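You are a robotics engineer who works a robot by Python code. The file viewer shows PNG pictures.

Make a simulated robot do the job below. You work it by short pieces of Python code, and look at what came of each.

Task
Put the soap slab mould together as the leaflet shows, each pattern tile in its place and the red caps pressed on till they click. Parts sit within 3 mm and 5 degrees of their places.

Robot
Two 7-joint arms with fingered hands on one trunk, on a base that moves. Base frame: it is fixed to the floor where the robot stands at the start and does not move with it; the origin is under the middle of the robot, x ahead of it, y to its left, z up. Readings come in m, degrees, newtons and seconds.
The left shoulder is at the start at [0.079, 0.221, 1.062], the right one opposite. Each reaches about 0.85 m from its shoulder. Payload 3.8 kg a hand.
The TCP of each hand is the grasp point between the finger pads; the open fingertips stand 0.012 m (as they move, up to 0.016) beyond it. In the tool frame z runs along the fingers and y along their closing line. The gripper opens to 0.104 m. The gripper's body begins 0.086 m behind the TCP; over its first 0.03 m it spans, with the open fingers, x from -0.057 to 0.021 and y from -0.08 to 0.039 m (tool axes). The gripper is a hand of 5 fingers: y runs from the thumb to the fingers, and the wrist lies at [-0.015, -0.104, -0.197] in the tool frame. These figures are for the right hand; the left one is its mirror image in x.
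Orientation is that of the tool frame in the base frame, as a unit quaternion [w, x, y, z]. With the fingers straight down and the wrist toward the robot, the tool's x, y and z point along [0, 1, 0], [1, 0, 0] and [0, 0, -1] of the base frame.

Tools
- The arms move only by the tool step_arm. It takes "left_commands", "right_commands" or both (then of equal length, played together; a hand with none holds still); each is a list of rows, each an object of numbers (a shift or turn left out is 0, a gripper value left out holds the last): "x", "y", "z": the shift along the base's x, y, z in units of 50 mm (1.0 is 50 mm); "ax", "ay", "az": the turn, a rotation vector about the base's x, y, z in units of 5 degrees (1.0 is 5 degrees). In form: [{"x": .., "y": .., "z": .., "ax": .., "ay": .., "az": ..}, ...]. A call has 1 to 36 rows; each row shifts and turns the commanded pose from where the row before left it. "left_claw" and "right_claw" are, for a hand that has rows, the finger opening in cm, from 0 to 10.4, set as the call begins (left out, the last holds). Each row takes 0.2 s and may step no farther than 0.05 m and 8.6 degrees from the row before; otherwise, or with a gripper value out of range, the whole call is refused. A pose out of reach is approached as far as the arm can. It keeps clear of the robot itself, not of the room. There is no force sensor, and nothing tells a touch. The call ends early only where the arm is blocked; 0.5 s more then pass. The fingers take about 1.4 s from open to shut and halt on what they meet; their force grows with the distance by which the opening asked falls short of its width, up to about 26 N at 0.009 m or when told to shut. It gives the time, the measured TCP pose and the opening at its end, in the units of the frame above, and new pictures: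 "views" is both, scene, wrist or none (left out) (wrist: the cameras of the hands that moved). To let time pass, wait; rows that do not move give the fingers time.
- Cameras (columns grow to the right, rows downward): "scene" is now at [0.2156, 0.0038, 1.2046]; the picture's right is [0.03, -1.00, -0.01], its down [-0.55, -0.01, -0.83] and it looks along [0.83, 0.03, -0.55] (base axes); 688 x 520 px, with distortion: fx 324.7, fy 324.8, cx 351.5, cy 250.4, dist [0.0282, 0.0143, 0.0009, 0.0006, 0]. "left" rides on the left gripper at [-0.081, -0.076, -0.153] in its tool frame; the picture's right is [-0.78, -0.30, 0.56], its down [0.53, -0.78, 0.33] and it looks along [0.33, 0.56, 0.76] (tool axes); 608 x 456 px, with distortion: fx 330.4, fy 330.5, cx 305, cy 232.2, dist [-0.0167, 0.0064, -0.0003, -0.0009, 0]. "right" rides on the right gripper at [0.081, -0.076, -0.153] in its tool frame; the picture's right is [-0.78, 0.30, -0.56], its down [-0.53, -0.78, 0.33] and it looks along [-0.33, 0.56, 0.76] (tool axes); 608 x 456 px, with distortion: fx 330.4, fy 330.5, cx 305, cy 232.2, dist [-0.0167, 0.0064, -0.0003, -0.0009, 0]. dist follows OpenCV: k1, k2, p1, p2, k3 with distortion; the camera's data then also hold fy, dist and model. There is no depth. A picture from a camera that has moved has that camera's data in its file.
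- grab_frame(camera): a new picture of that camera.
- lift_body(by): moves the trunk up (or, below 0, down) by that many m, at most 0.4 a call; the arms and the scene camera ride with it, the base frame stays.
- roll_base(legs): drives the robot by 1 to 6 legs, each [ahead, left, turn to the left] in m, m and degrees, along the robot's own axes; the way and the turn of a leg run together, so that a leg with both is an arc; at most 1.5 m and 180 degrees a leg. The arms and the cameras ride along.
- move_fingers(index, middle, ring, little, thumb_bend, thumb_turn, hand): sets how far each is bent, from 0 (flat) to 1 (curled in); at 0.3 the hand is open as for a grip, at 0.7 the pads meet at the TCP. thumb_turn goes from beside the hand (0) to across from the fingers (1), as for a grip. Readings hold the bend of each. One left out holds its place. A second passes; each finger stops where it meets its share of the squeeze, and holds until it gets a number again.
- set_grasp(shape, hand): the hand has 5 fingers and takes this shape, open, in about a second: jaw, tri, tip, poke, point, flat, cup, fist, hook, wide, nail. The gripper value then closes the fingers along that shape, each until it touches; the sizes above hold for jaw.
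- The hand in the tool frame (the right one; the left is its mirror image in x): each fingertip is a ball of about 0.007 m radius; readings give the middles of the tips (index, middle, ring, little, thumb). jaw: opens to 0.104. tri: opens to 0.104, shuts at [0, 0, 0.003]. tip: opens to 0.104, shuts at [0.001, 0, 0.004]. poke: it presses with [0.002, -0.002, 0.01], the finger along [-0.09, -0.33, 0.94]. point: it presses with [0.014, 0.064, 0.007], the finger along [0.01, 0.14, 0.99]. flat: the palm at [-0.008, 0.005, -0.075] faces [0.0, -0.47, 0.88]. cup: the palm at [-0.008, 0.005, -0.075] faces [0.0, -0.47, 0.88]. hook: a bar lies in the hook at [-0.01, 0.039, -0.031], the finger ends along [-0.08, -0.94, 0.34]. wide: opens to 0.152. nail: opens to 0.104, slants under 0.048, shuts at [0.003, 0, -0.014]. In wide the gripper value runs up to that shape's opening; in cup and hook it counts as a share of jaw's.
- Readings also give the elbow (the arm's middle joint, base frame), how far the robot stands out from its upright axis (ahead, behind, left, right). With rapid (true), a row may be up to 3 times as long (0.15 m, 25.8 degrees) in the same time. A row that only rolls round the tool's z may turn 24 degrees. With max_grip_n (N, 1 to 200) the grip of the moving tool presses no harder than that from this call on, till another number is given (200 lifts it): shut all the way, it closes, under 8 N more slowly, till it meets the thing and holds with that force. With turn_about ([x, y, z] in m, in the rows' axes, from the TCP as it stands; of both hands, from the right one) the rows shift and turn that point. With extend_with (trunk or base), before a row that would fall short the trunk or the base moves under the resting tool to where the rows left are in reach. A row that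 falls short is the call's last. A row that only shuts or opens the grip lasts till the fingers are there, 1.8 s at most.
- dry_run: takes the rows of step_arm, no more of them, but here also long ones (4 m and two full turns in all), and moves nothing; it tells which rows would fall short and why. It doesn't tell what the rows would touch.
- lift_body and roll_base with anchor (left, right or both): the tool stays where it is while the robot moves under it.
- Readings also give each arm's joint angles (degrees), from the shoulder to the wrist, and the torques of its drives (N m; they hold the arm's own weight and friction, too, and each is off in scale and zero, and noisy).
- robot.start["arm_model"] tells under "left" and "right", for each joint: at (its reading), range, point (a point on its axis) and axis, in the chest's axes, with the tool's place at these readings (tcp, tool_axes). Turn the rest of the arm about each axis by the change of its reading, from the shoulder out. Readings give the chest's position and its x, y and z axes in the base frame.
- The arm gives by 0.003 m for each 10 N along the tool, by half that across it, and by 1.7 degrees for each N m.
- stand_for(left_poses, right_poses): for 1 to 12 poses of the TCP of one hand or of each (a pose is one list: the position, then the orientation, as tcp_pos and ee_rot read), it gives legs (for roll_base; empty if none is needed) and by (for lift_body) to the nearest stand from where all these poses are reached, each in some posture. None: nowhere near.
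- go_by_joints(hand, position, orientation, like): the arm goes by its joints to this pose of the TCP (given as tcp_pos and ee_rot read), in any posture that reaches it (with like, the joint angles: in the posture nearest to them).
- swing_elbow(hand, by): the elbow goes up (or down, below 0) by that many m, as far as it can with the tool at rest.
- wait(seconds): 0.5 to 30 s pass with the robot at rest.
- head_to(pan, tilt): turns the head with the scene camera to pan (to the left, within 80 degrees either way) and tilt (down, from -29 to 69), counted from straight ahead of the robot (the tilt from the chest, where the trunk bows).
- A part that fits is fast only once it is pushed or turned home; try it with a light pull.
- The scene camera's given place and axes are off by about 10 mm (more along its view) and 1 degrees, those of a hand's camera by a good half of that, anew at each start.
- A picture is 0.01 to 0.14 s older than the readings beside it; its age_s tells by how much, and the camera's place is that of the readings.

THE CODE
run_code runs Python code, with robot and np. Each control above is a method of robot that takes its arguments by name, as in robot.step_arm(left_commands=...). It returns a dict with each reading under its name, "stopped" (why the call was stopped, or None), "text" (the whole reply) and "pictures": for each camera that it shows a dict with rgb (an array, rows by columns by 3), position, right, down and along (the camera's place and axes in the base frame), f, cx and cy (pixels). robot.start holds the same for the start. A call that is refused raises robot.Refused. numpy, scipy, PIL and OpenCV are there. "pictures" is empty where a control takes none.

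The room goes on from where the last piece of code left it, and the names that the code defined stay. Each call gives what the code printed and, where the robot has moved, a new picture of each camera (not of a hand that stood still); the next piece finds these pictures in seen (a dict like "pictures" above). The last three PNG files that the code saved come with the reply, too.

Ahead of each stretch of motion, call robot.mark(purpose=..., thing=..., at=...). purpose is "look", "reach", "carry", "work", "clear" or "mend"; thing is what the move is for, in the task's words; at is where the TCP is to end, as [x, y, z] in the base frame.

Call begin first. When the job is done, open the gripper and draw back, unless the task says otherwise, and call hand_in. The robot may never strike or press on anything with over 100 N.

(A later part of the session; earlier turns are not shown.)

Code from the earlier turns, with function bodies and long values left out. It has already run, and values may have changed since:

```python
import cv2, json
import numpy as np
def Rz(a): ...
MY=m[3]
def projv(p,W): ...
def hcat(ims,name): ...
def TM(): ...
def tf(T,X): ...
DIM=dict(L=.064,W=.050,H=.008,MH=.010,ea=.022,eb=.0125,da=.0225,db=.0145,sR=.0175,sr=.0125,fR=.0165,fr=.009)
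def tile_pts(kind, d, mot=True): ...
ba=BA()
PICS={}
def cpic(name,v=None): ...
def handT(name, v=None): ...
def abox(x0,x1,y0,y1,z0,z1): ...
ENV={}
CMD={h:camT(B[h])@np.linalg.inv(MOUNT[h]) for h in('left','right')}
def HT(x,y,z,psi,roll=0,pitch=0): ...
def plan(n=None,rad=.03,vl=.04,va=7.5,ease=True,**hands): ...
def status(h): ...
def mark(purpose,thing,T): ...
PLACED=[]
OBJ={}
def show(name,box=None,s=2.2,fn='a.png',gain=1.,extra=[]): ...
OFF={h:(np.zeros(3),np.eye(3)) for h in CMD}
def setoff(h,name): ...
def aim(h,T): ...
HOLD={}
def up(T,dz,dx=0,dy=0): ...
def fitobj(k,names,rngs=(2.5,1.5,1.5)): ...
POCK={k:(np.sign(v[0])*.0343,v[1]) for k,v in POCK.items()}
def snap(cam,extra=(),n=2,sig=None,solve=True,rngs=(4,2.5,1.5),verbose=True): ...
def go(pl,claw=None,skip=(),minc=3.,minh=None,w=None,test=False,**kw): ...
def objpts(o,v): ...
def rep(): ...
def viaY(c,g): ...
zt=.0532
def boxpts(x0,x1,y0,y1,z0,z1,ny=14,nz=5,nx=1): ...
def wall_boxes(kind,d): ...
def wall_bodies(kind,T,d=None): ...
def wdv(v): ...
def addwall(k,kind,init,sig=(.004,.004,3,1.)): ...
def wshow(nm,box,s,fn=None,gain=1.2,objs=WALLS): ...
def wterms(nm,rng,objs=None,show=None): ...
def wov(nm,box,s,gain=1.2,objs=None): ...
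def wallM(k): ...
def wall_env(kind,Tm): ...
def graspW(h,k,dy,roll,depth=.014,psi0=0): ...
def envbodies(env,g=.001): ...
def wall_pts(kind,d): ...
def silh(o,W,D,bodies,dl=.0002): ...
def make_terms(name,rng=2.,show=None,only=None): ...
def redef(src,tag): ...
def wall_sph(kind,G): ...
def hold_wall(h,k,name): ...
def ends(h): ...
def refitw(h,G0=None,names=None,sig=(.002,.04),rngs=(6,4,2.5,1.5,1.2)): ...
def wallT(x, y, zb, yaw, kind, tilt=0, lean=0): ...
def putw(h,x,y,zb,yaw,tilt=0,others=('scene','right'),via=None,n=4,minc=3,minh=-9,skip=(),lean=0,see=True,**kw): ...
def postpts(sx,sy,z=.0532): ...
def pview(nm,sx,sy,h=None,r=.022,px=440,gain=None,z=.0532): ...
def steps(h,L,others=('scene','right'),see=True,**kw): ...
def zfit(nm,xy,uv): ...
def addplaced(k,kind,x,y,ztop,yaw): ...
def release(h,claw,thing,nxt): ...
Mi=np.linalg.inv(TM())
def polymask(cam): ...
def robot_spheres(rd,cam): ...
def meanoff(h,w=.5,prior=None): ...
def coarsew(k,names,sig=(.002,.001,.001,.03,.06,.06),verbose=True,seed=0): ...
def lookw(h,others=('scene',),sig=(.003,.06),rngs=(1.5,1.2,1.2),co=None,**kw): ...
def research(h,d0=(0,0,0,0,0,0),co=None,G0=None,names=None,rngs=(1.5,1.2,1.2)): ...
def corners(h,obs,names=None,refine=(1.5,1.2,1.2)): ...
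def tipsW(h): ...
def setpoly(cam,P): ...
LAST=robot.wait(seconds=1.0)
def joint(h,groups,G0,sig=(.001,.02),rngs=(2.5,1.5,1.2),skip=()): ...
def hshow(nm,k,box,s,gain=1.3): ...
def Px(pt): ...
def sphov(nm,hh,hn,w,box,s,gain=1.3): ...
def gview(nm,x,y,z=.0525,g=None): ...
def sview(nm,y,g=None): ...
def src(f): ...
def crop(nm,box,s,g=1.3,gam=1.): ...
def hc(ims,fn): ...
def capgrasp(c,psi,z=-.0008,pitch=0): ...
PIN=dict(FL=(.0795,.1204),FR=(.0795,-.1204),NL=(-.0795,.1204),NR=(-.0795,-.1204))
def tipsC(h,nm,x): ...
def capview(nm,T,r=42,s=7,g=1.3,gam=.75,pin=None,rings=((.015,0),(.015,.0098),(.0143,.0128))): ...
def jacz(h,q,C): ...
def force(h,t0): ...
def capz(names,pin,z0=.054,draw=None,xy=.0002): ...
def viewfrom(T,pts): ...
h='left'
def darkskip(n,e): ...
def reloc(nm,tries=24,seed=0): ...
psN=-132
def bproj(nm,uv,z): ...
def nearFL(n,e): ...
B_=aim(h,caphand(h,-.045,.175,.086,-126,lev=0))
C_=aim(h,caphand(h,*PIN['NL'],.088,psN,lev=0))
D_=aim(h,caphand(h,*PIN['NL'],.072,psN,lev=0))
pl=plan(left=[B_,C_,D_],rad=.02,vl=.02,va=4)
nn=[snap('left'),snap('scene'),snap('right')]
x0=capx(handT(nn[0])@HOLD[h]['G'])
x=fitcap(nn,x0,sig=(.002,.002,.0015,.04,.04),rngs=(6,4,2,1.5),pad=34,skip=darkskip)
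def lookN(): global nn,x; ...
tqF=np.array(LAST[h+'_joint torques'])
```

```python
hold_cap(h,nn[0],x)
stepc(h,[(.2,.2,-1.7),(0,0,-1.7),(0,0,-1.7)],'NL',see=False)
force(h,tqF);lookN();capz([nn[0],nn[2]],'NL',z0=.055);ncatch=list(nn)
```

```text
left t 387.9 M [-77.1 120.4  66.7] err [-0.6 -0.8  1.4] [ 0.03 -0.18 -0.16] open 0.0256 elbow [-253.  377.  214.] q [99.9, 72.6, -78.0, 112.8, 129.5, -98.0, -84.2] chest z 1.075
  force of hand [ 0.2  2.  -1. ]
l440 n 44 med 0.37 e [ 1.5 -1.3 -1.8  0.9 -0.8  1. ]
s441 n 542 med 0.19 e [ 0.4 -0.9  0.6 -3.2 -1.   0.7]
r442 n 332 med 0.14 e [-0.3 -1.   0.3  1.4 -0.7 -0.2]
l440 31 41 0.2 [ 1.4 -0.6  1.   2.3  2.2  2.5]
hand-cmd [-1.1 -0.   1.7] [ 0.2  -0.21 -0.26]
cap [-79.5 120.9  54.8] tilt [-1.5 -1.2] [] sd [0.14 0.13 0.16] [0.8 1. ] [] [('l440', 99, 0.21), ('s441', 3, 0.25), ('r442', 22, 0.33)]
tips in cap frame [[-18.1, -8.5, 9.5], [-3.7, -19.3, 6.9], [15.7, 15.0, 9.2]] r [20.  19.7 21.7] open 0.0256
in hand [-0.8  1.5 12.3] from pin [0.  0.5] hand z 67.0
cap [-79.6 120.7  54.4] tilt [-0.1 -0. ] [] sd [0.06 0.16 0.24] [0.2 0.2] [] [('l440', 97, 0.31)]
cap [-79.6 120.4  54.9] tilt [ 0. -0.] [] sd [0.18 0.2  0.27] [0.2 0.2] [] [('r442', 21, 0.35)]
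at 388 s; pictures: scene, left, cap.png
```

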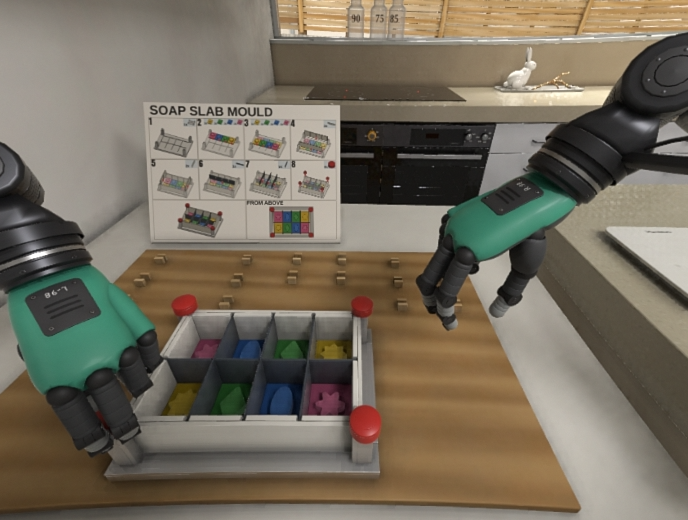

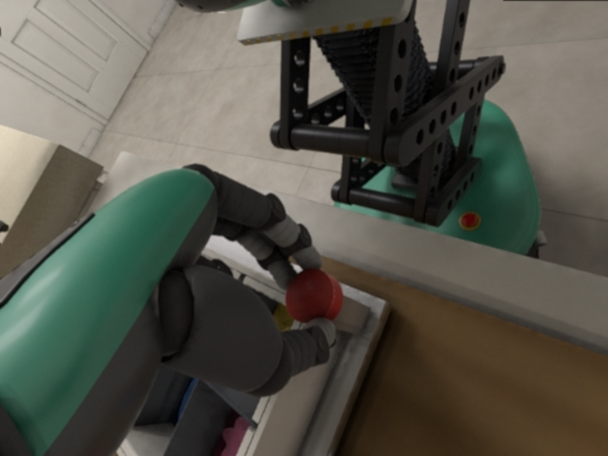

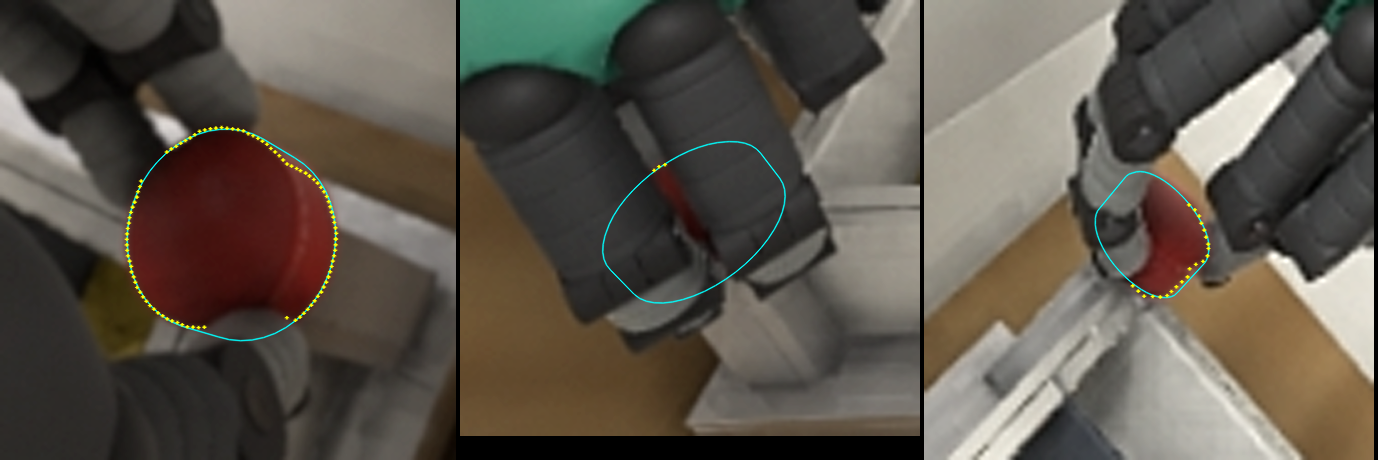

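```python
mark('work','fourth red cap',up(CMD[h],-.002))
stepc(h,[(0,0,-1),(0,0,-1.5),(0,0,-2),(0,0,-2),(0,0,-2),(0,0,-2),(0,0,-2.5)],'NL',claw={h:1.9},max_grip_n=26,see=False)
force(h,tqF)
nn=[snap('left'),snap('scene'),snap('right')];reloc(nn[0],20);xs=capz([nn[0],nn[2]],'NL',draw=True);setoff(h,nn[0]);tipsC(h,nn[0],xs[1])
```

```text
left t 389.7 M [-78.6 118.7  62.2] err [-2.1 -2.5  9.9] [-0.22 -0.23 -0.01] open 0.0243 elbow [-255.  377.  215.] q [99.0, 72.7, -77.9, 112.8, 129.2, -97.3, -85.0] chest z 1.0758
  force of hand [ -1.5   1.2 -21.7]
l443 n 38 med 0.28 e [ 1.7 -0.5 -0.1  0.4  1.9 -0.5]
s444 n 544 med 0.2 e [ 0.1 -1.4  0.8 -3.8 -1.  -0.4]
r445 n 321 med 0.13 e [ 0.1 -1.1  0.2  1.4  0.4  0.3]
l443 32 38 0.31 [ 1.7 -0.6 -0.2  0.4  1.8 -0.4]
cap [-79.4 120.6  53.7] tilt [-0.1 -0. ] [] sd [0.06 0.16 0.23] [0.2 0.2] [] [('l443', 98, 0.26)]
cap [-79.6 120.4  52.9] tilt [-0. -0.] [] sd [0.19 0.2  0.42] [0.2 0.2] [] [('r445', 18, 0.58)]
hand-cmd [-1.1 -1.6 10. ] [-0.22 -0.25 -0.25]
tips in cap frame [[-16.9, -7.8, 6.8], [-2.1, -18.5, 6.9], [15.6, 14.1, 6.2]] r [18.6 18.6 21.1] open 0.0243
at 390 s; pictures: scene, left, l443.png, r445.png
```

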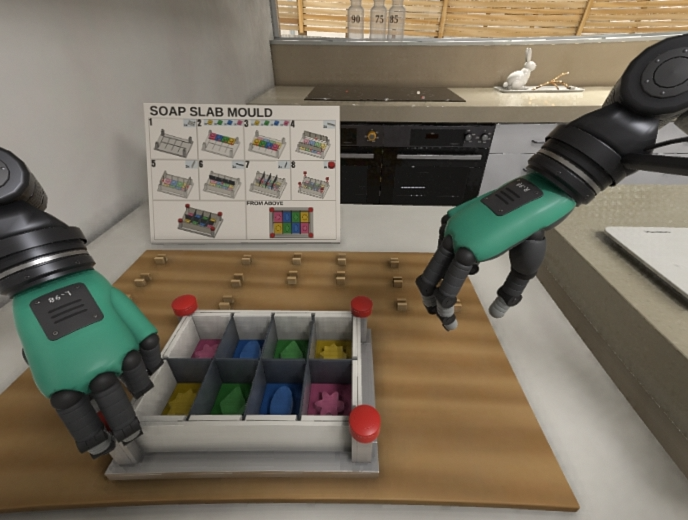

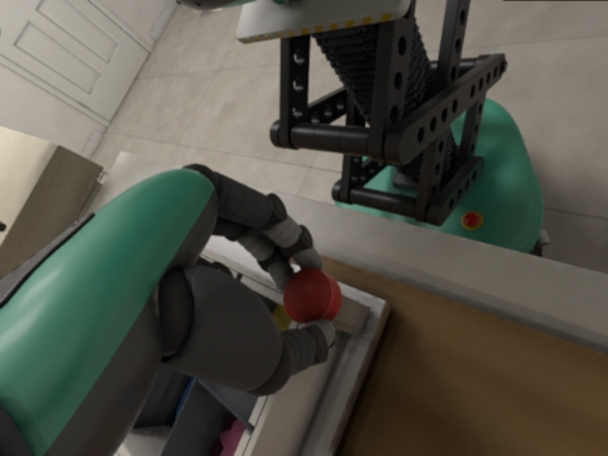

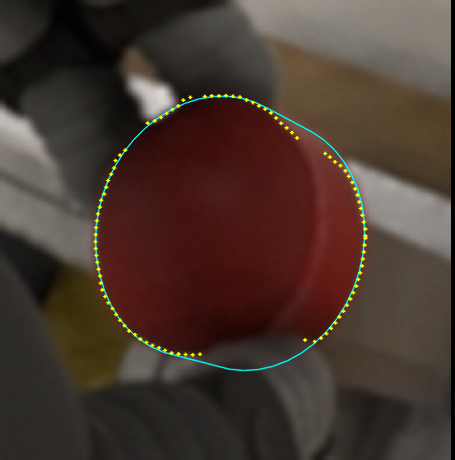

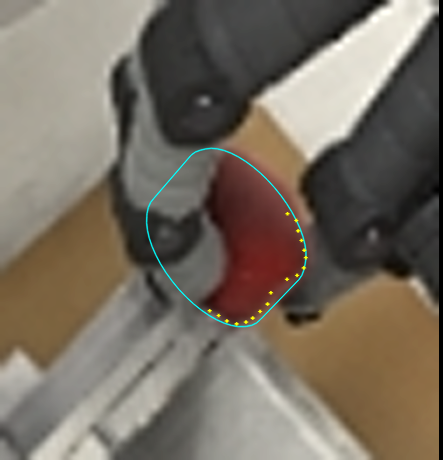

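```python
stepc(h,[(0,0,3.7),(0,0,3.7),(0,0,3.7)],'NL',see=False)
force(h,tqF);tqU=np.array(LAST[h+'_joint torques'])
nu=[snap('left'),snap('right')];reloc(nu[0],20);capz(nu,'NL');setoff(h,nu[0])
stepc(h,[(0,0,0),(0,0,1.4),(0,0,1.4),(0,0,1.4)],'NL',see=False,max_grip_n=9)
force(h,tqU);force(h,tqF)
nn=[snap('left'),snap('right')];reloc(nn[0],20);xs=capz(nn,'NL',draw=True);setoff(h,nn[0]);tipsC(h,nn[0],xs[0])
hc([crop(ncatch[0],(270,250,400,370),4,1.8,.8),crop(nu[0],(270,250,400,370),4,1.8,.8),crop(nn[0],(270,250,400,370),4,1.8,.8)],'a.png')
```

```text
left t 390.8 M [-76.9 117.4  63.8] err [-0.4 -3.8  0.4] [-0.13  0.1  -0.16] open 0.0228 elbow [-254.  377.  220.] q [103.9, 72.9, -82.3, 113.0, 130.5, -97.0, -84.9] chest z 1.073
  force of hand [-1.  -0.3 -1.3]
l446 n 45 med 0.18 e [ 0.8 -0.3  0.4  0.2  0.7  0.5]
r447 n 326 med 0.14 e [-0.8 -0.1  0.8  3.1  0.1  0.7]
l446 35 43 0.17 [ 0.8 -0.3  0.5  0.2  0.8  0.4]
cap [-79.5 120.6  53.8] tilt [-0.1 -0. ] [] sd [0.06 0.15 0.23] [0.2 0.2] [] [('l446', 97, 0.27)]
cap [-79.5 120.4  53. ] tilt [-0. -0.] [] sd [0.18 0.2  0.35] [0.2 0.2] [] [('r447', 21, 0.5)]
hand-cmd [-0.8 -1.4  0.6] [-0.06 -0.04 -0.12]
left t 391.9 M [-76.5 118.6  64.9] err [-0.  -2.6 -2.7] [-0.02  0.07 -0.16] open 0.0215 elbow [-255.  376.  221.] q [104.0, 72.8, -82.1, 112.9, 130.7, -97.3, -84.6] chest z 1.073
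  force of hand [1.7 1.2 9.2]
  force of hand [0.6 0.9 7.9]
l448 n 46 med 0.2 e [ 1.2 -0.8 -0.5  0.2  0.6  2. ]
r449 n 336 med 0.14 e [-0.7 -0.4 -0.4  2.2 -0.8 -0.8]
l448 33 43 0.19 [ 1.3 -0.7 -0.5  0.6  0.6  2.3]
cap [-79.6 120.6  53.4] tilt [-0.1 -0. ] [] sd [0.06 0.16 0.24] [0.2 0.2] [] [('l448', 94, 0.25)]
cap [-79.6 120.4  53. ] tilt [-0. -0.] [] sd [0.18 0.2  0.47] [0.2 0.2] [] [('r449', 20, 0.73)]
hand-cmd [-0.7 -1.1 -1.8] [-0.03  0.01 -0.21]
tips in cap frame [[-17.1, -8.9, 8.5], [-2.2, -19.3, 8.6], [15.6, 13.3, 9.1]] r [19.3 19.4 20.5] open 0.0215
at 392 s; pictures: scene, left, l448.png, r449.png, a.png
```

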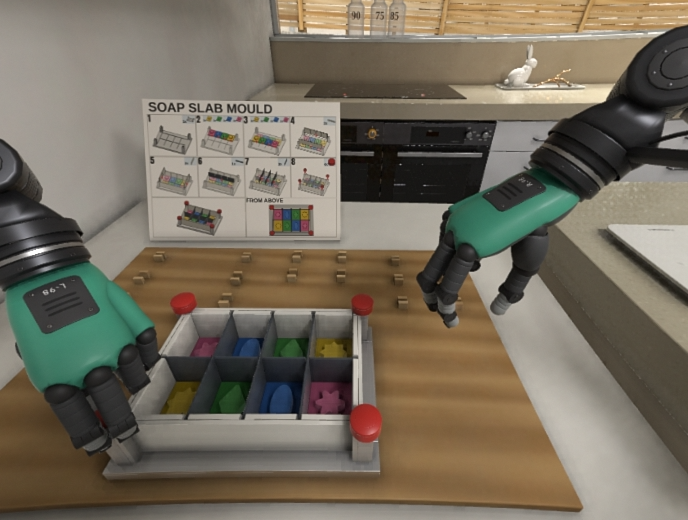

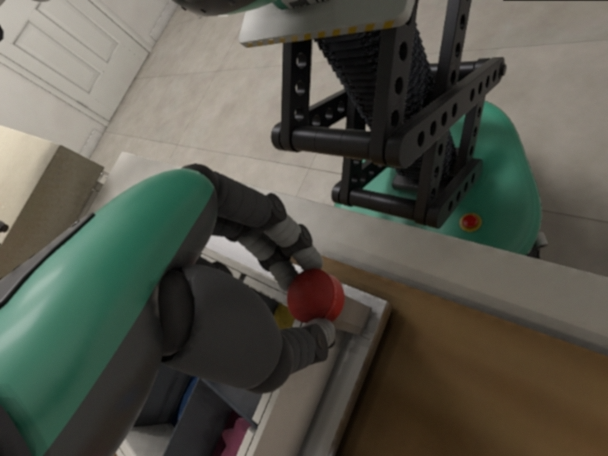

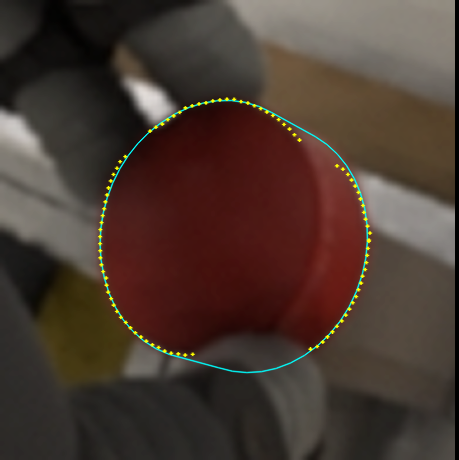

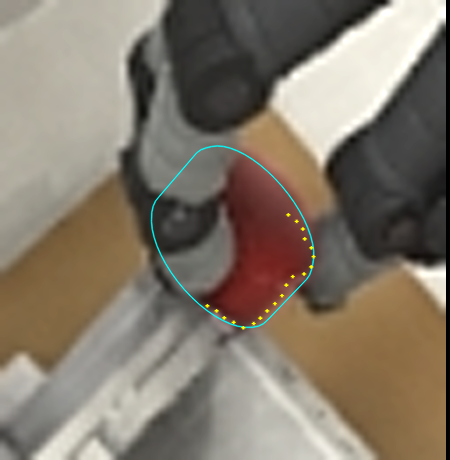

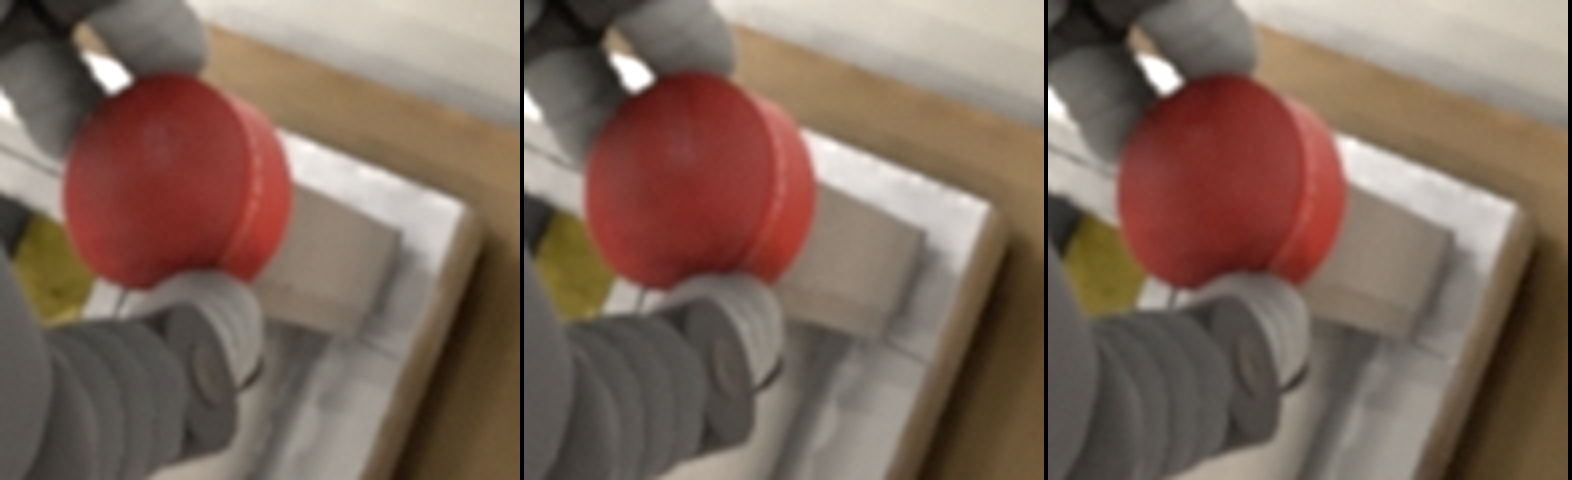

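```python
h='left';status(h)
ENV['capNL']=abox(-79.5-14,-79.5+14,120.4-14,120.4+14,53.2,67.5)
TpL=HT(.0,.24,.14,-100)
release(h,4.0,'fourth red cap',TpL)
pl=plan(left=[up(CMD[h],.042),TpL],rad=.02,vl=.026)
for T in pl[h][:4]: print(((Mi@T)[:3,3]*1000).round(),end=' ')
go(pl,skip=('capNL','pinNL'),minc=0)
nF=[snap('left'),snap('scene'),snap('right')];reloc(nF[0],10)
for k in PIN:
    print(k);vis=[]
    for n in nF:
        p=cpic(n);uv=projv(p,tf(TM(),np.array([[*PIN[k],.06]])))[0]
        if 10<uv[0]<p['rgb'].shape[1]-10 and 10<uv[1]<p['rgb'].shape[0]-10 and isred(p['rgb'][int(uv[1]),int(uv[0])].astype(float)): vis.append(n)
    capz(vis,k)
    if len(vis)>1: fitcap(vis,[*PIN[k],.0535],sig=(.002,.002,.003,.05,.05),rngs=(3,2,1.5),skip=darkskip,draw=k+'.png',pad=20)
```

```text
left t 391.9 M [-76.5 118.6  64.9] err [-0.  -2.6 -2.7] [-0.02  0.07 -0.16] open 0.0215 elbow [-255.  376.  221.] q [104.0, 72.8, -82.1, 112.9, 130.7, -97.3, -84.6] chest z 1.073
left t 393.4 M [-77.3 118.9  69. ] err [-0.8 -2.4  1.4] [-0.02  0.07 -0.16] open 0.0395 elbow [-255.  374.  221.] q [104.2, 72.8, -81.9, 112.9, 130.9, -97.5, -84.4] chest z 1.0732
tips [-0.0097  0.0282  0.0042] [0.0086 0.027  0.0041] [ 0.0252 -0.0056 -0.0581] [-0.0001 -0.0291  0.0026] [0.54, 0.54, 0.97, 0.97, 0.55, 1.0]
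[-76. 121.  82.] [-76. 122. 105.] [-65. 139. 114.] [-52. 159. 119.] left 9 rows; hand (7.2, 'LW1p', 1) load (99, '', 0) 
left t 395.7 M [  0.1 235.7 139.9] err [ 0.1 -4.3 -0.1] [ 0.23 -0.12  0.21] open 0.0395 elbow [-278.  387.  227.] q [107.7, 77.0, -74.4, 90.0, 128.6, -102.4, -74.5] chest z 1.0732
l450 n 327 med 0.19 e [ 0.9 -2.3  0.  -2.2  1.8  0.6]
s451 n 581 med 0.19 e [ 0.5 -1.2  0.6 -3.6 -1.5  0.4]
r452 n 332 med 0.14 e [-0.9 -0.4 -0.1  2.1 -0.1 -0.9]
l450 271 327 0.19 [ 0.9 -2.3  0.  -2.3  1.8  0.6]
FL
cap [ 79.4 120.4  53.5] tilt [-0. -0.] [] sd [0.16 0.18 0.25] [0.2 0.2] [] [('l450', 55, 0.31)]
cap [ 79.5 120.4  53.4] tilt [ 0. -0.] [] sd [0.18 0.16 0.23] [0.2 0.2] [] [('s451', 52, 0.17)]
cap [ 79.4 120.4  53.6] tilt [ 0. -0.] [] sd [0.16 0.2  0.2 ] [0.2 0.2] [] [('r452', 44, 0.25)]
cap [ 79.1 120.4  53.6] tilt [ 0.9 -2.4] [] sd [0.2  0.14 0.11] [0.8 1. ] [] [('l450', 58, 0.47), ('s451', 52, 0.18), ('r452', 45, 0.2)]
FR
cap [  79.5 -120.4   53.1] tilt [-0. -0.] [] sd [0.17 0.2  0.2 ] [0.2 0.2] [] [('l450', 45, 0.22)]
cap [  79.5 -120.2   53.2] tilt [-0. -0.] [] sd [0.2  0.14 0.28] [0.2 0.2] [] [('s451', 48, 0.13)]
cap [  79.4 -120.3   53.6] tilt [ 0. -0.] [] sd [0.15 0.18 0.24] [0.2 0.2] [] [('r452', 53, 0.19)]
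cap [  79.4 -120.    53.3] tilt [0.5 0.1] [] sd [0.2  0.15 0.12] [0.8 1. ] [] [('l450', 45, 0.21), ('s451', 48, 0.12), ('r452', 53, 0.16)]
NL
cap [-79.7 120.4  53.5] tilt [ 0. -0.] [] sd [0.11 0.19 0.27] [0.2 0.2] [] [('l450', 70, 0.26)]
cap [-79.4 120.4  53.7] tilt [-0.  0.] [] sd [0.13 0.17 0.24] [0.2 0.2] [] [('s451', 87, 0.14)]
cap [-79.5 120.4  53.4] tilt [-0.  0.] [] sd [0.16 0.2  0.19] [0.2 0.2] [] [('r452', 49, 0.28)]
cap [-79.5 120.4  53.5] tilt [-0.3  0.2] [] sd [0.14 0.11 0.09] [0.6 0.9] [] [('l450', 70, 0.34), ('s451', 87, 0.13), ('r452', 49, 0.32)]
NR
cap [ -79.6 -120.4   53.1] tilt [-0.  0.] [] sd [0.18 0.2  0.2 ] [0.2 0.2] [] [('l450', 41, 0.3)]
cap [ -79.6 -120.4   54.4] tilt [-0. -0.] [] sd [0.19 0.1  0.39] [0.2 0.2] [] [('s451', 72, 0.2)]
cap [ -79.6 -120.5   53.9] tilt [ 0.1 -0. ] [] sd [0.1  0.19 0.25] [0.2 0.2] [] [('r452', 70, 0.22)]
cap [ -79.1 -120.2   53.7] tilt [ 1.1 -2.4] [] sd [0.14 0.12 0.11] [0.8 1.2] [] [('l450', 40, 0.51), ('s451', 72, 0.21), ('r452', 69, 0.19)]
at 396 s; pictures: scene, left, FR.png, NL.png, NR.png
```

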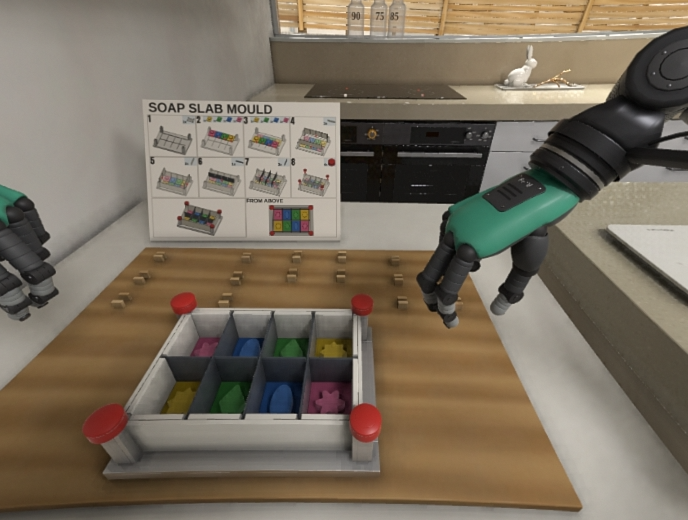

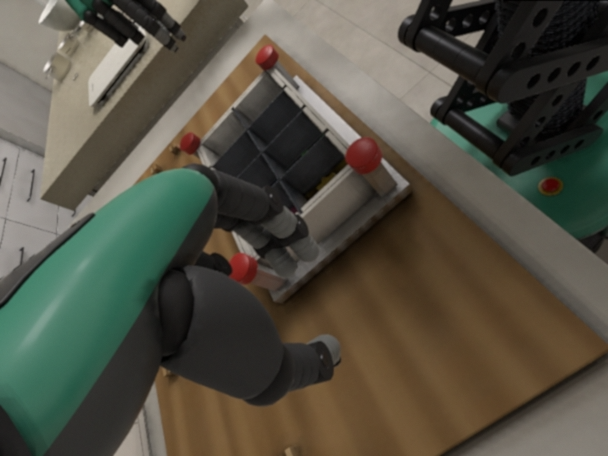

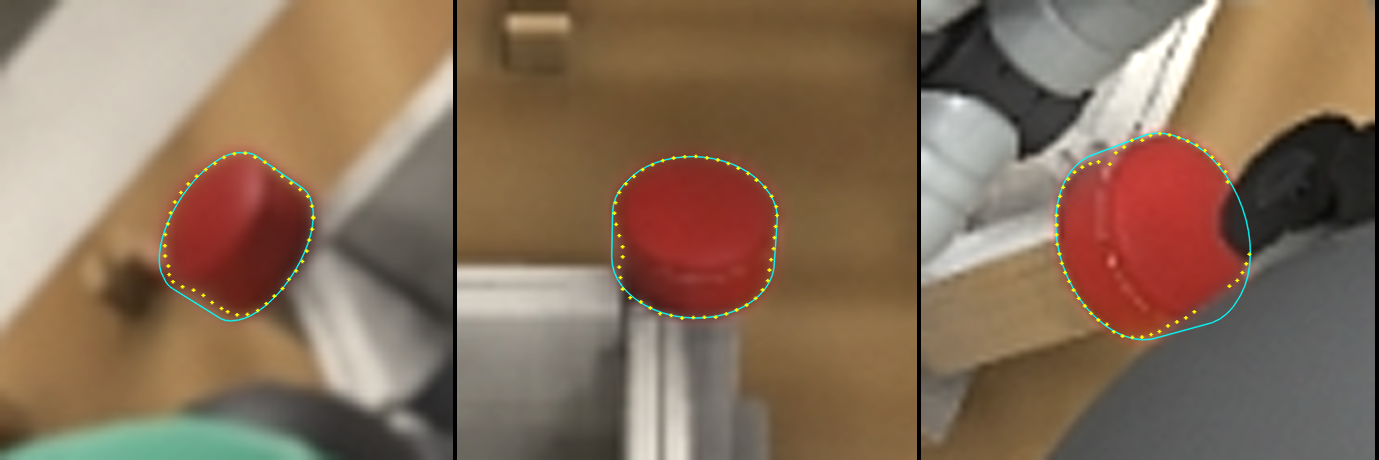

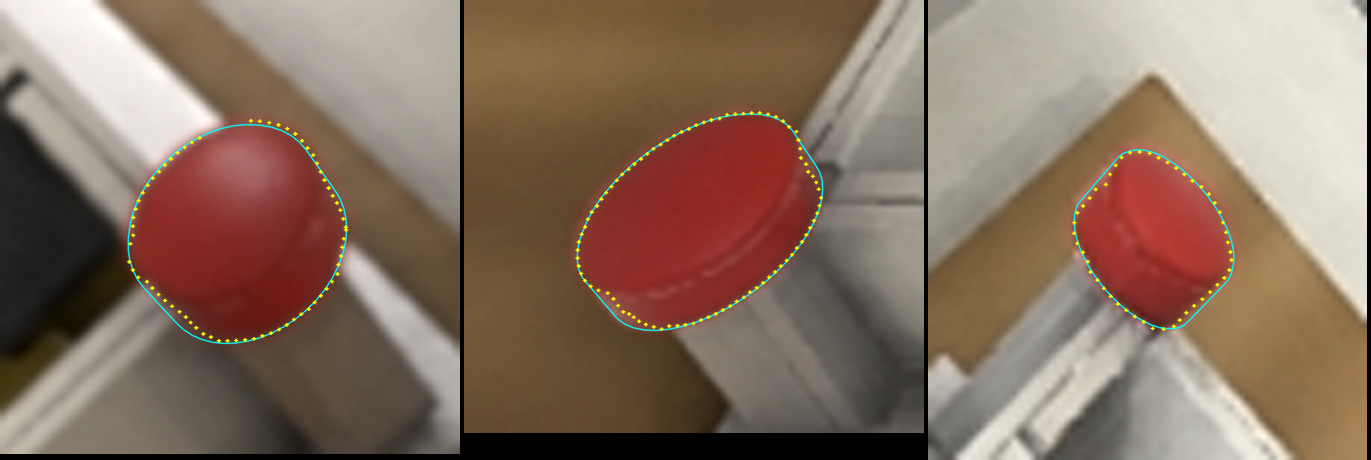

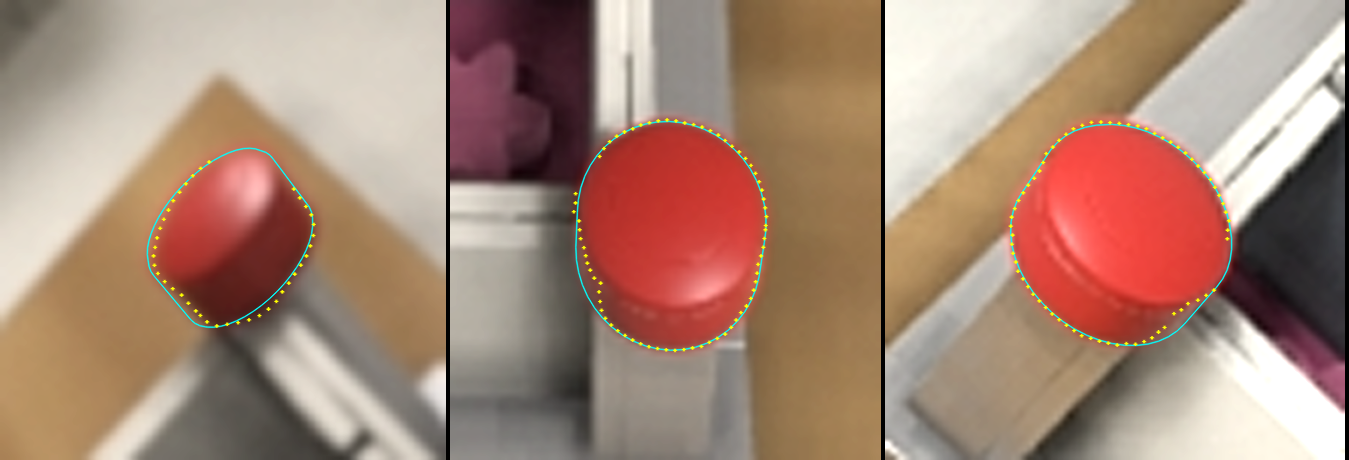

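```python
print(PLACED)
near=['r351','r353','l394','l397','r345']
for k in PLACED:
    try: fitobj(k,nF+[n for n in near if k in PICS[n]['objs']])
    except Exception as e: print(k,'ERR',repr(e))
print(POCK)
im=cpic('r371')['rgb'];hc([crop('r369',(205,0,375,160),4.5,1.25),crop(nF[1],(80,280,400,490),2.6,1.35)],'a.png')
hc([crop(nF[1],(140,95,345,245),6.5,1.25)],'b.png')
```

```text
['G2p21', 'B1bp43', 'P1p58', 'Y1p70', 'G1bp94', 'P2p105', 'B2p114', 'Y2p125', 'LW1p', 'LW2p', 'SW1p', 'SW2p', 'DLp', 'D2p', 'D1p', 'D3p']
G2p21 [ 34.  -27.7   6.5] [-0.26 -0.86  0.01] sd [0.06 0.04 0.07] [0.15 0.19 0.18] [np.float64(0.11), np.float64(0.2), np.float64(0.16), np.float64(0.09), np.float64(0.14), np.float64(0.21)]
B1bp43 [34.  27.3  6.2] [0.17 0.34 0.16] sd [0.05 0.08 0.08] [0.22 0.52 0.19] [np.float64(0.15), np.float64(0.1), np.float64(0.1), np.float64(0.14), np.float64(0.16)]
P1p58 [34.4 81.9  4.6] [ 0.6   1.71 -0.94] sd [2.   0.42 1.41] [0.86 2.65 2.54] [np.float64(0.8), np.float64(0.17), np.float64(0.25)]
Y1p70 [ 34.3 -82.9   6.1] [-0.42 -0.84 -0.43] sd [0.09 0.05 0.15] [0.2  0.29 0.26] [np.float64(0.23), np.float64(0.09), np.float64(0.07), np.float64(0.26), np.float64(0.31), np.float64(0.15)]
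G1bp94 [-35.3  28.3   6.4] [-0.74  0.55 -0.15] sd [0.04 0.05 0.11] [0.19 0.27 0.33] [np.float64(0.13), np.float64(0.18), np.float64(0.16), np.float64(0.16), np.float64(0.11)]
P2p105 [-34.3 -82.2   6.5] [-0. -0. -0.] sd [2. 2. 2.] [2. 3. 3.] []
B2p114 [-35.2 -27.3   6.5] [-0.42 -0.25  0.37] sd [0.04 0.06 0.09] [0.19 0.37 0.21] [np.float64(0.12), np.float64(0.15), np.float64(0.17), np.float64(0.12), np.float64(0.16), np.float64(0.13)]
Y2p125 [-34.3  82.9   5.9] [ 0.07  0.38 -0.74] sd [0.14 0.06 0.17] [0.24 0.27 0.71] [np.float64(0.15), np.float64(0.14), np.float64(0.17), np.float64(0.14), np.float64(0.11), np.float64(0.27)]
LW1p [-76.    0.   52.4] [179.95   0.15  -2.48] sd [0.04 1.   0.1 ] [0.04 0.09 0.47] [np.float64(0.11), np.float64(0.14), np.float64(0.11), np.float64(0.19)]
LW2p [75.1  0.4 53.4] [ 0.13  0.13 -0.85] sd [0.05 0.05 0.08] [0.03 0.06 0.06] [np.float64(0.13), np.float64(0.14), np.float64(0.36), np.float64(0.16), np.float64(0.16), np.float64(0.15), np.float64(0.13), np.float64(0.25)]
SW1p [   0.1 -116.4   52.2] [-90.06   0.23   0.22] sd [0.11 0.02 0.07] [0.03 0.11 0.16] [np.float64(0.17), np.float64(0.11), np.float64(0.2), np.float64(0.2), np.float64(0.11), np.float64(0.32), np.float64(0.21), np.float64(0.14)]
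SW2p [ -0.8 116.7  52.5] [89.99  0.05  0.23] sd [0.11 0.02 0.06] [0.03 0.08 0.39] [np.float64(0.04), np.float64(0.12), np.float64(0.06), np.float64(0.26), np.float64(0.19), np.float64(0.08), np.float64(0.07)]
DLp [-0.7  0.2 50.5] [-0.05  0.18  0.05] sd [0.04 0.07 0.12] [0.03 0.11 0.2 ] [np.float64(0.16), np.float64(0.23), np.float64(0.17), np.float64(0.39), np.float64(0.27), np.float64(0.39), np.float64(0.4), np.float64(0.17)]
D2p [-0.  55.5 49.3] [-89.8   -0.19  -1.18] sd [0.09 0.03 0.05] [0.06 0.08 0.37] [np.float64(0.66), np.float64(0.33), np.float64(0.32), np.float64(0.09), np.float64(0.09), np.float64(0.33), np.float64(0.32)]
D1p [ 0.3  0.2 49.5] [90.59  0.53  0.01] sd [0.1  0.04 0.05] [0.06 0.09 0.38] [np.float64(0.59), np.float64(0.14), np.float64(0.27), np.float64(0.14), np.float64(0.24), np.float64(0.3), np.float64(0.54), np.float64(0.12)]
D3p [ -0.2 -55.   48.5] [90.4  -0.05  0.06] sd [0.11 0.02 0.04] [0.04 0.08 0.19] [np.float64(0.11), np.float64(0.34), np.float64(0.86), np.float64(0.28), np.float64(0.18), np.float64(0.2), np.float64(0.25), np.float64(0.21)]
{'fP': (np.float64(0.0343), 0.0825), 'fB': (np.float64(0.0343), 0.0275), 'fG': (np.float64(0.0343), -0.0275), 'fY': (np.float64(0.0343), -0.0825), 'nY': (np.float64(-0.0343), 0.0825), 'nG': (np.float64(-0.0343), 0.0275), 'nB': (np.float64(-0.0343), -0.0275), 'nP': (np.float64(-0.0343), -0.0825)}
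at 396 s; pictures: a.png, b.png
```

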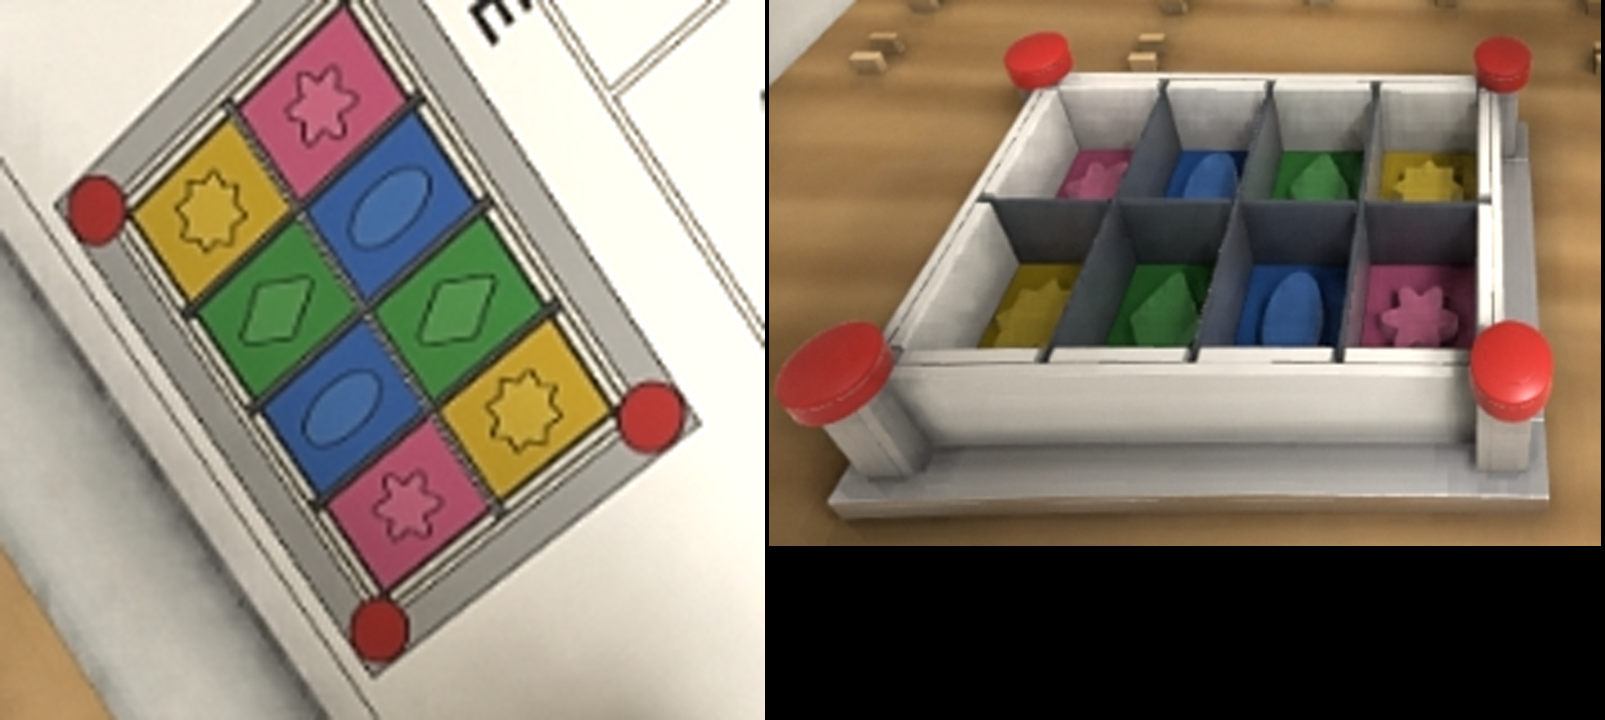

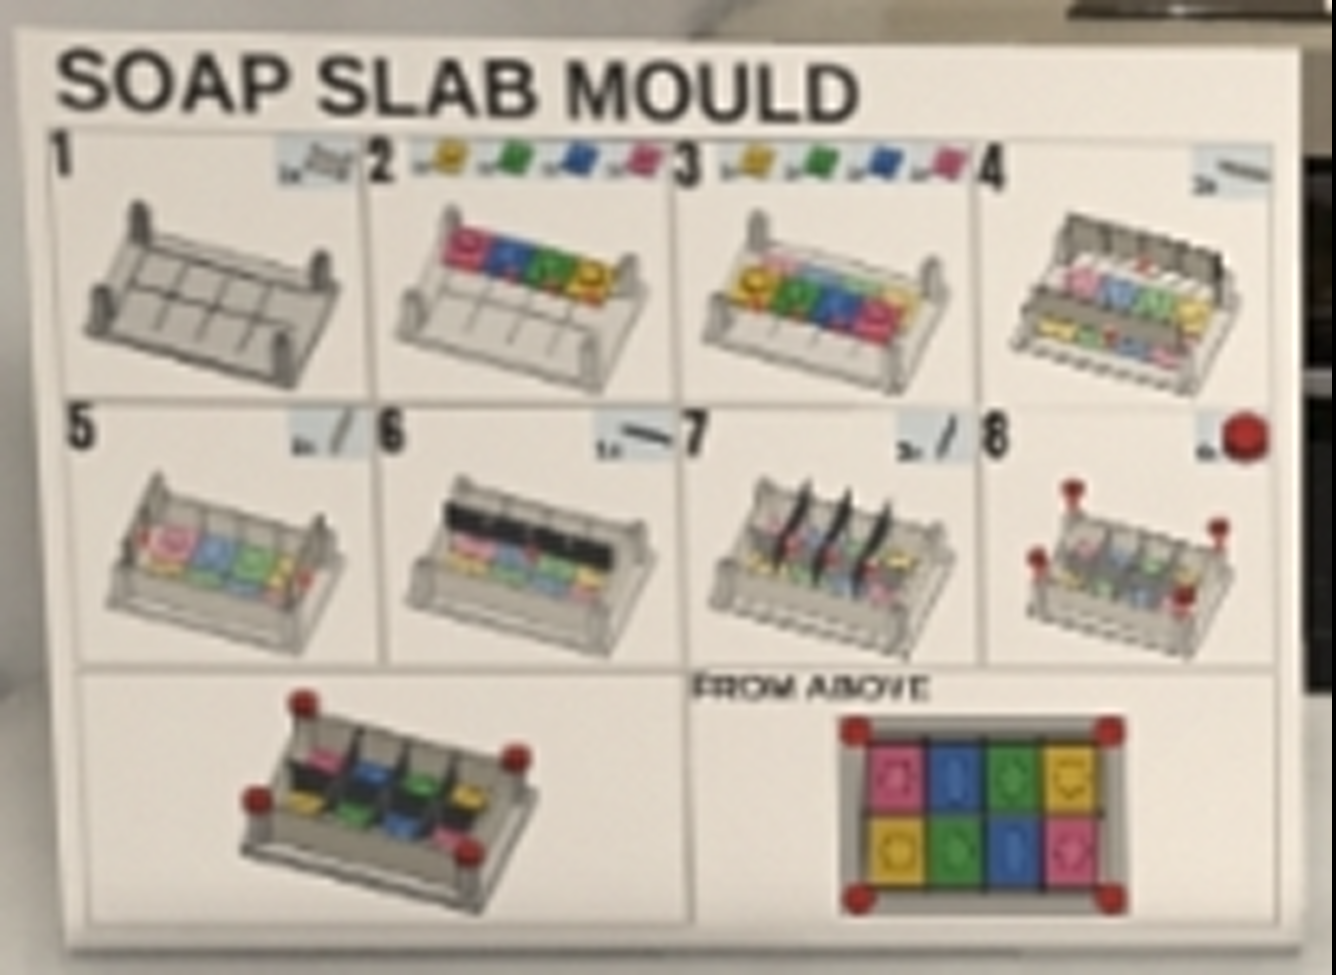

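```python
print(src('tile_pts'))
def topv(nm,c,z,r=.036,px=380,g=1.6):
    s=np.linspace(r,-r,px);Xg,Yg=np.meshgrid(s+c[0],s+c[1],indexing='ij');p=cpic(nm)
    uv=projv(p,tf(TM(),np.c_[Xg.ravel(),Yg.ravel(),np.full(px*px,z)])).reshape(px,px,2).astype(np.float32)
    im=cv2.remap(p['rgb'].astype(np.float32),uv[...,0],uv[...,1],cv2.INTER_CUBIC);im=(255*np.clip(im*g/255,0,1)**.8).astype(np.uint8)
    k=px/(2*r);m=px//2
    cv2.line(im,(m,0),(m,px),(0,255,255),1);cv2.line(im,(0,m),(px,m),(0,255,255),1)
    for rr in(.003,.018): cv2.circle(im,(m,m),int(rr*k),(0,255,255),1,cv2.LINE_AA)
    return im
zt=.0065+tile_pts('B')[:,2].max() if True else 0
print(zt)
hc([topv('r355',POCK['nP'],zt),topv(nF[1],POCK['nP'],zt),topv('l397',POCK['fP'],zt,g=2),topv('l394',POCK['fP'],zt,g=2)],'a.png')
```

```text
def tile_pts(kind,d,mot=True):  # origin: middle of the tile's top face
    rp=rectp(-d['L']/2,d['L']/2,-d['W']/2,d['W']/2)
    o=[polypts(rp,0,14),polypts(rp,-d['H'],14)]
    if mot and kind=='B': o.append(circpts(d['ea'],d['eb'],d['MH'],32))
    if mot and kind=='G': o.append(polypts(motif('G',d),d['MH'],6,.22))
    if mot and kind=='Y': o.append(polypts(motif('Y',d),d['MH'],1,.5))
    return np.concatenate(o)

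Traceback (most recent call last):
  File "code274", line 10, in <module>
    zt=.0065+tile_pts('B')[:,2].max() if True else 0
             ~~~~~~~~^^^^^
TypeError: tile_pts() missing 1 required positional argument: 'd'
at 396 s; pictures: none, as the robot has not moved
```

```python
zt=.0064+OBJ['B2p114']['pts'](ba.v)[:,2].max();print(zt)
hc([topv('r355',POCK['nP'],zt),topv(nF[1],POCK['nP'],zt),topv('l397',POCK['fP'],zt,g=2),topv('l394',POCK['fP'],zt,g=2)],'a.png')
```

```text
Traceback (most recent call last):
  File "code275", line 1, in <module>
    zt=.0064+OBJ['B2p114']['pts'](ba.v)[:,2].max();print(zt)
             ~~~^^^^^^^^^^
KeyError: 'B2p114'
at 396 s; pictures: none, as the robot has not moved
```

```python
P_b=objpts('B2p114',ba.v);zs=tf(Mi,np.asarray(P_b)[:,:3])[:,2];print(zs.min(),zs.max())
zt=float(zs.max())
hc([topv('r355',POCK['nP'],zt),topv(nF[1],POCK['nP'],zt),topv('l397',POCK['fP'],zt,g=2),topv('l394',POCK['fP'],zt,g=2)],'a.png')
```

```text
Traceback (most recent call last):
  File "code276", line 1, in <module>
    P_b=objpts('B2p114',ba.v);zs=tf(Mi,np.asarray(P_b)[:,:3])[:,2];print(zs.min(),zs.max())
                                       ~~~~~~~~~~^^^^^
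ValueError: setting an array element with a sequence. The requested array has an inhomogeneous shape after 1 dimensions. The detected shape was (2,) + inhomogeneous part.
at 396 s; pictures: none, as the robot has not moved
```

```python
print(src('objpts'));print(DIM)
mh=None
try:
    r_=objpts('B2p114',ba.v)
    for q in r_:
        q=np.asarray(q);print(q.shape)
        if q.ndim==2 and q.shape[0]>4: mh=float(q[:,2].max())
except Exception as e: print(repr(e))
print(mh)
zt=.0064+(mh if mh is not None and 0<mh<.02 else DIM['MH']);print(zt)
hc([topv('r355',POCK['nP'],zt),topv(nF[1],POCK['nP'],zt),topv('l397',POCK['fP'],zt,g=2),topv('l394',POCK['fP'],zt,g=2)],'a.png')
```

```text
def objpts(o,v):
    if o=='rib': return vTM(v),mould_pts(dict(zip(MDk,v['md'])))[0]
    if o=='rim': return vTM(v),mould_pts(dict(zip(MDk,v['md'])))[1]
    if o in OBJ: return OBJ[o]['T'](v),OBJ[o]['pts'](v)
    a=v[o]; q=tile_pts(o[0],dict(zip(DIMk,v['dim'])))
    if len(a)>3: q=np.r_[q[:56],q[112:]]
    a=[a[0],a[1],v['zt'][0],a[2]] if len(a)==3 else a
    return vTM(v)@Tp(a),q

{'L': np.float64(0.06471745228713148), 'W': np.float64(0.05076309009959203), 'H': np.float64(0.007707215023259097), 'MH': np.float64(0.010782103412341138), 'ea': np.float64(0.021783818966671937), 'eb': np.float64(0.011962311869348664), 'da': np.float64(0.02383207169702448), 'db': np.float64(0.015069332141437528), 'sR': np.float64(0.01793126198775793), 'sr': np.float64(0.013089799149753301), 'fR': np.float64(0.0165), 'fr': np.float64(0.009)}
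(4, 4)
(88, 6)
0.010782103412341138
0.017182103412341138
at 396 s; pictures: a.png
```

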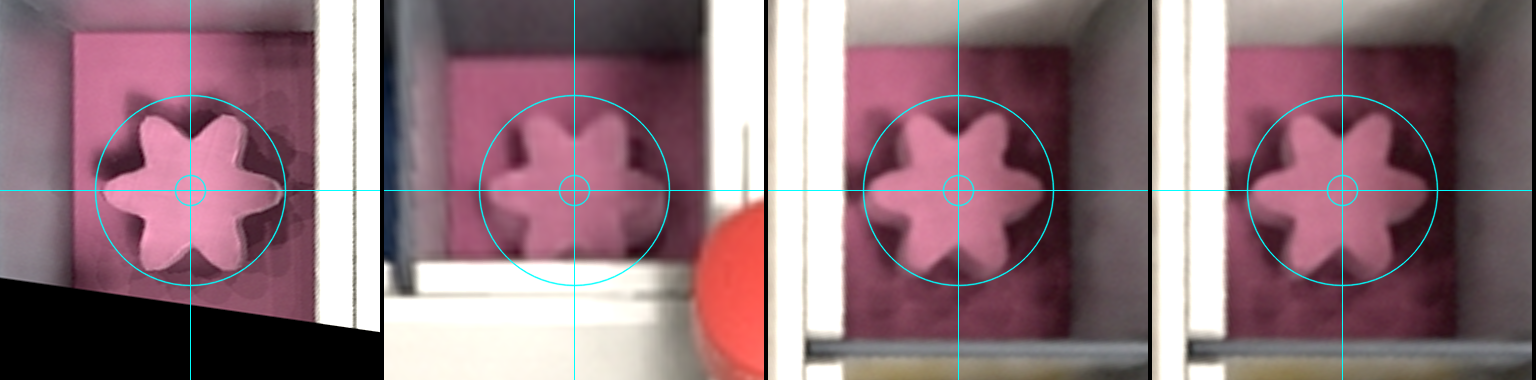

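Request:
hand_in()

```text
Handed in.
```

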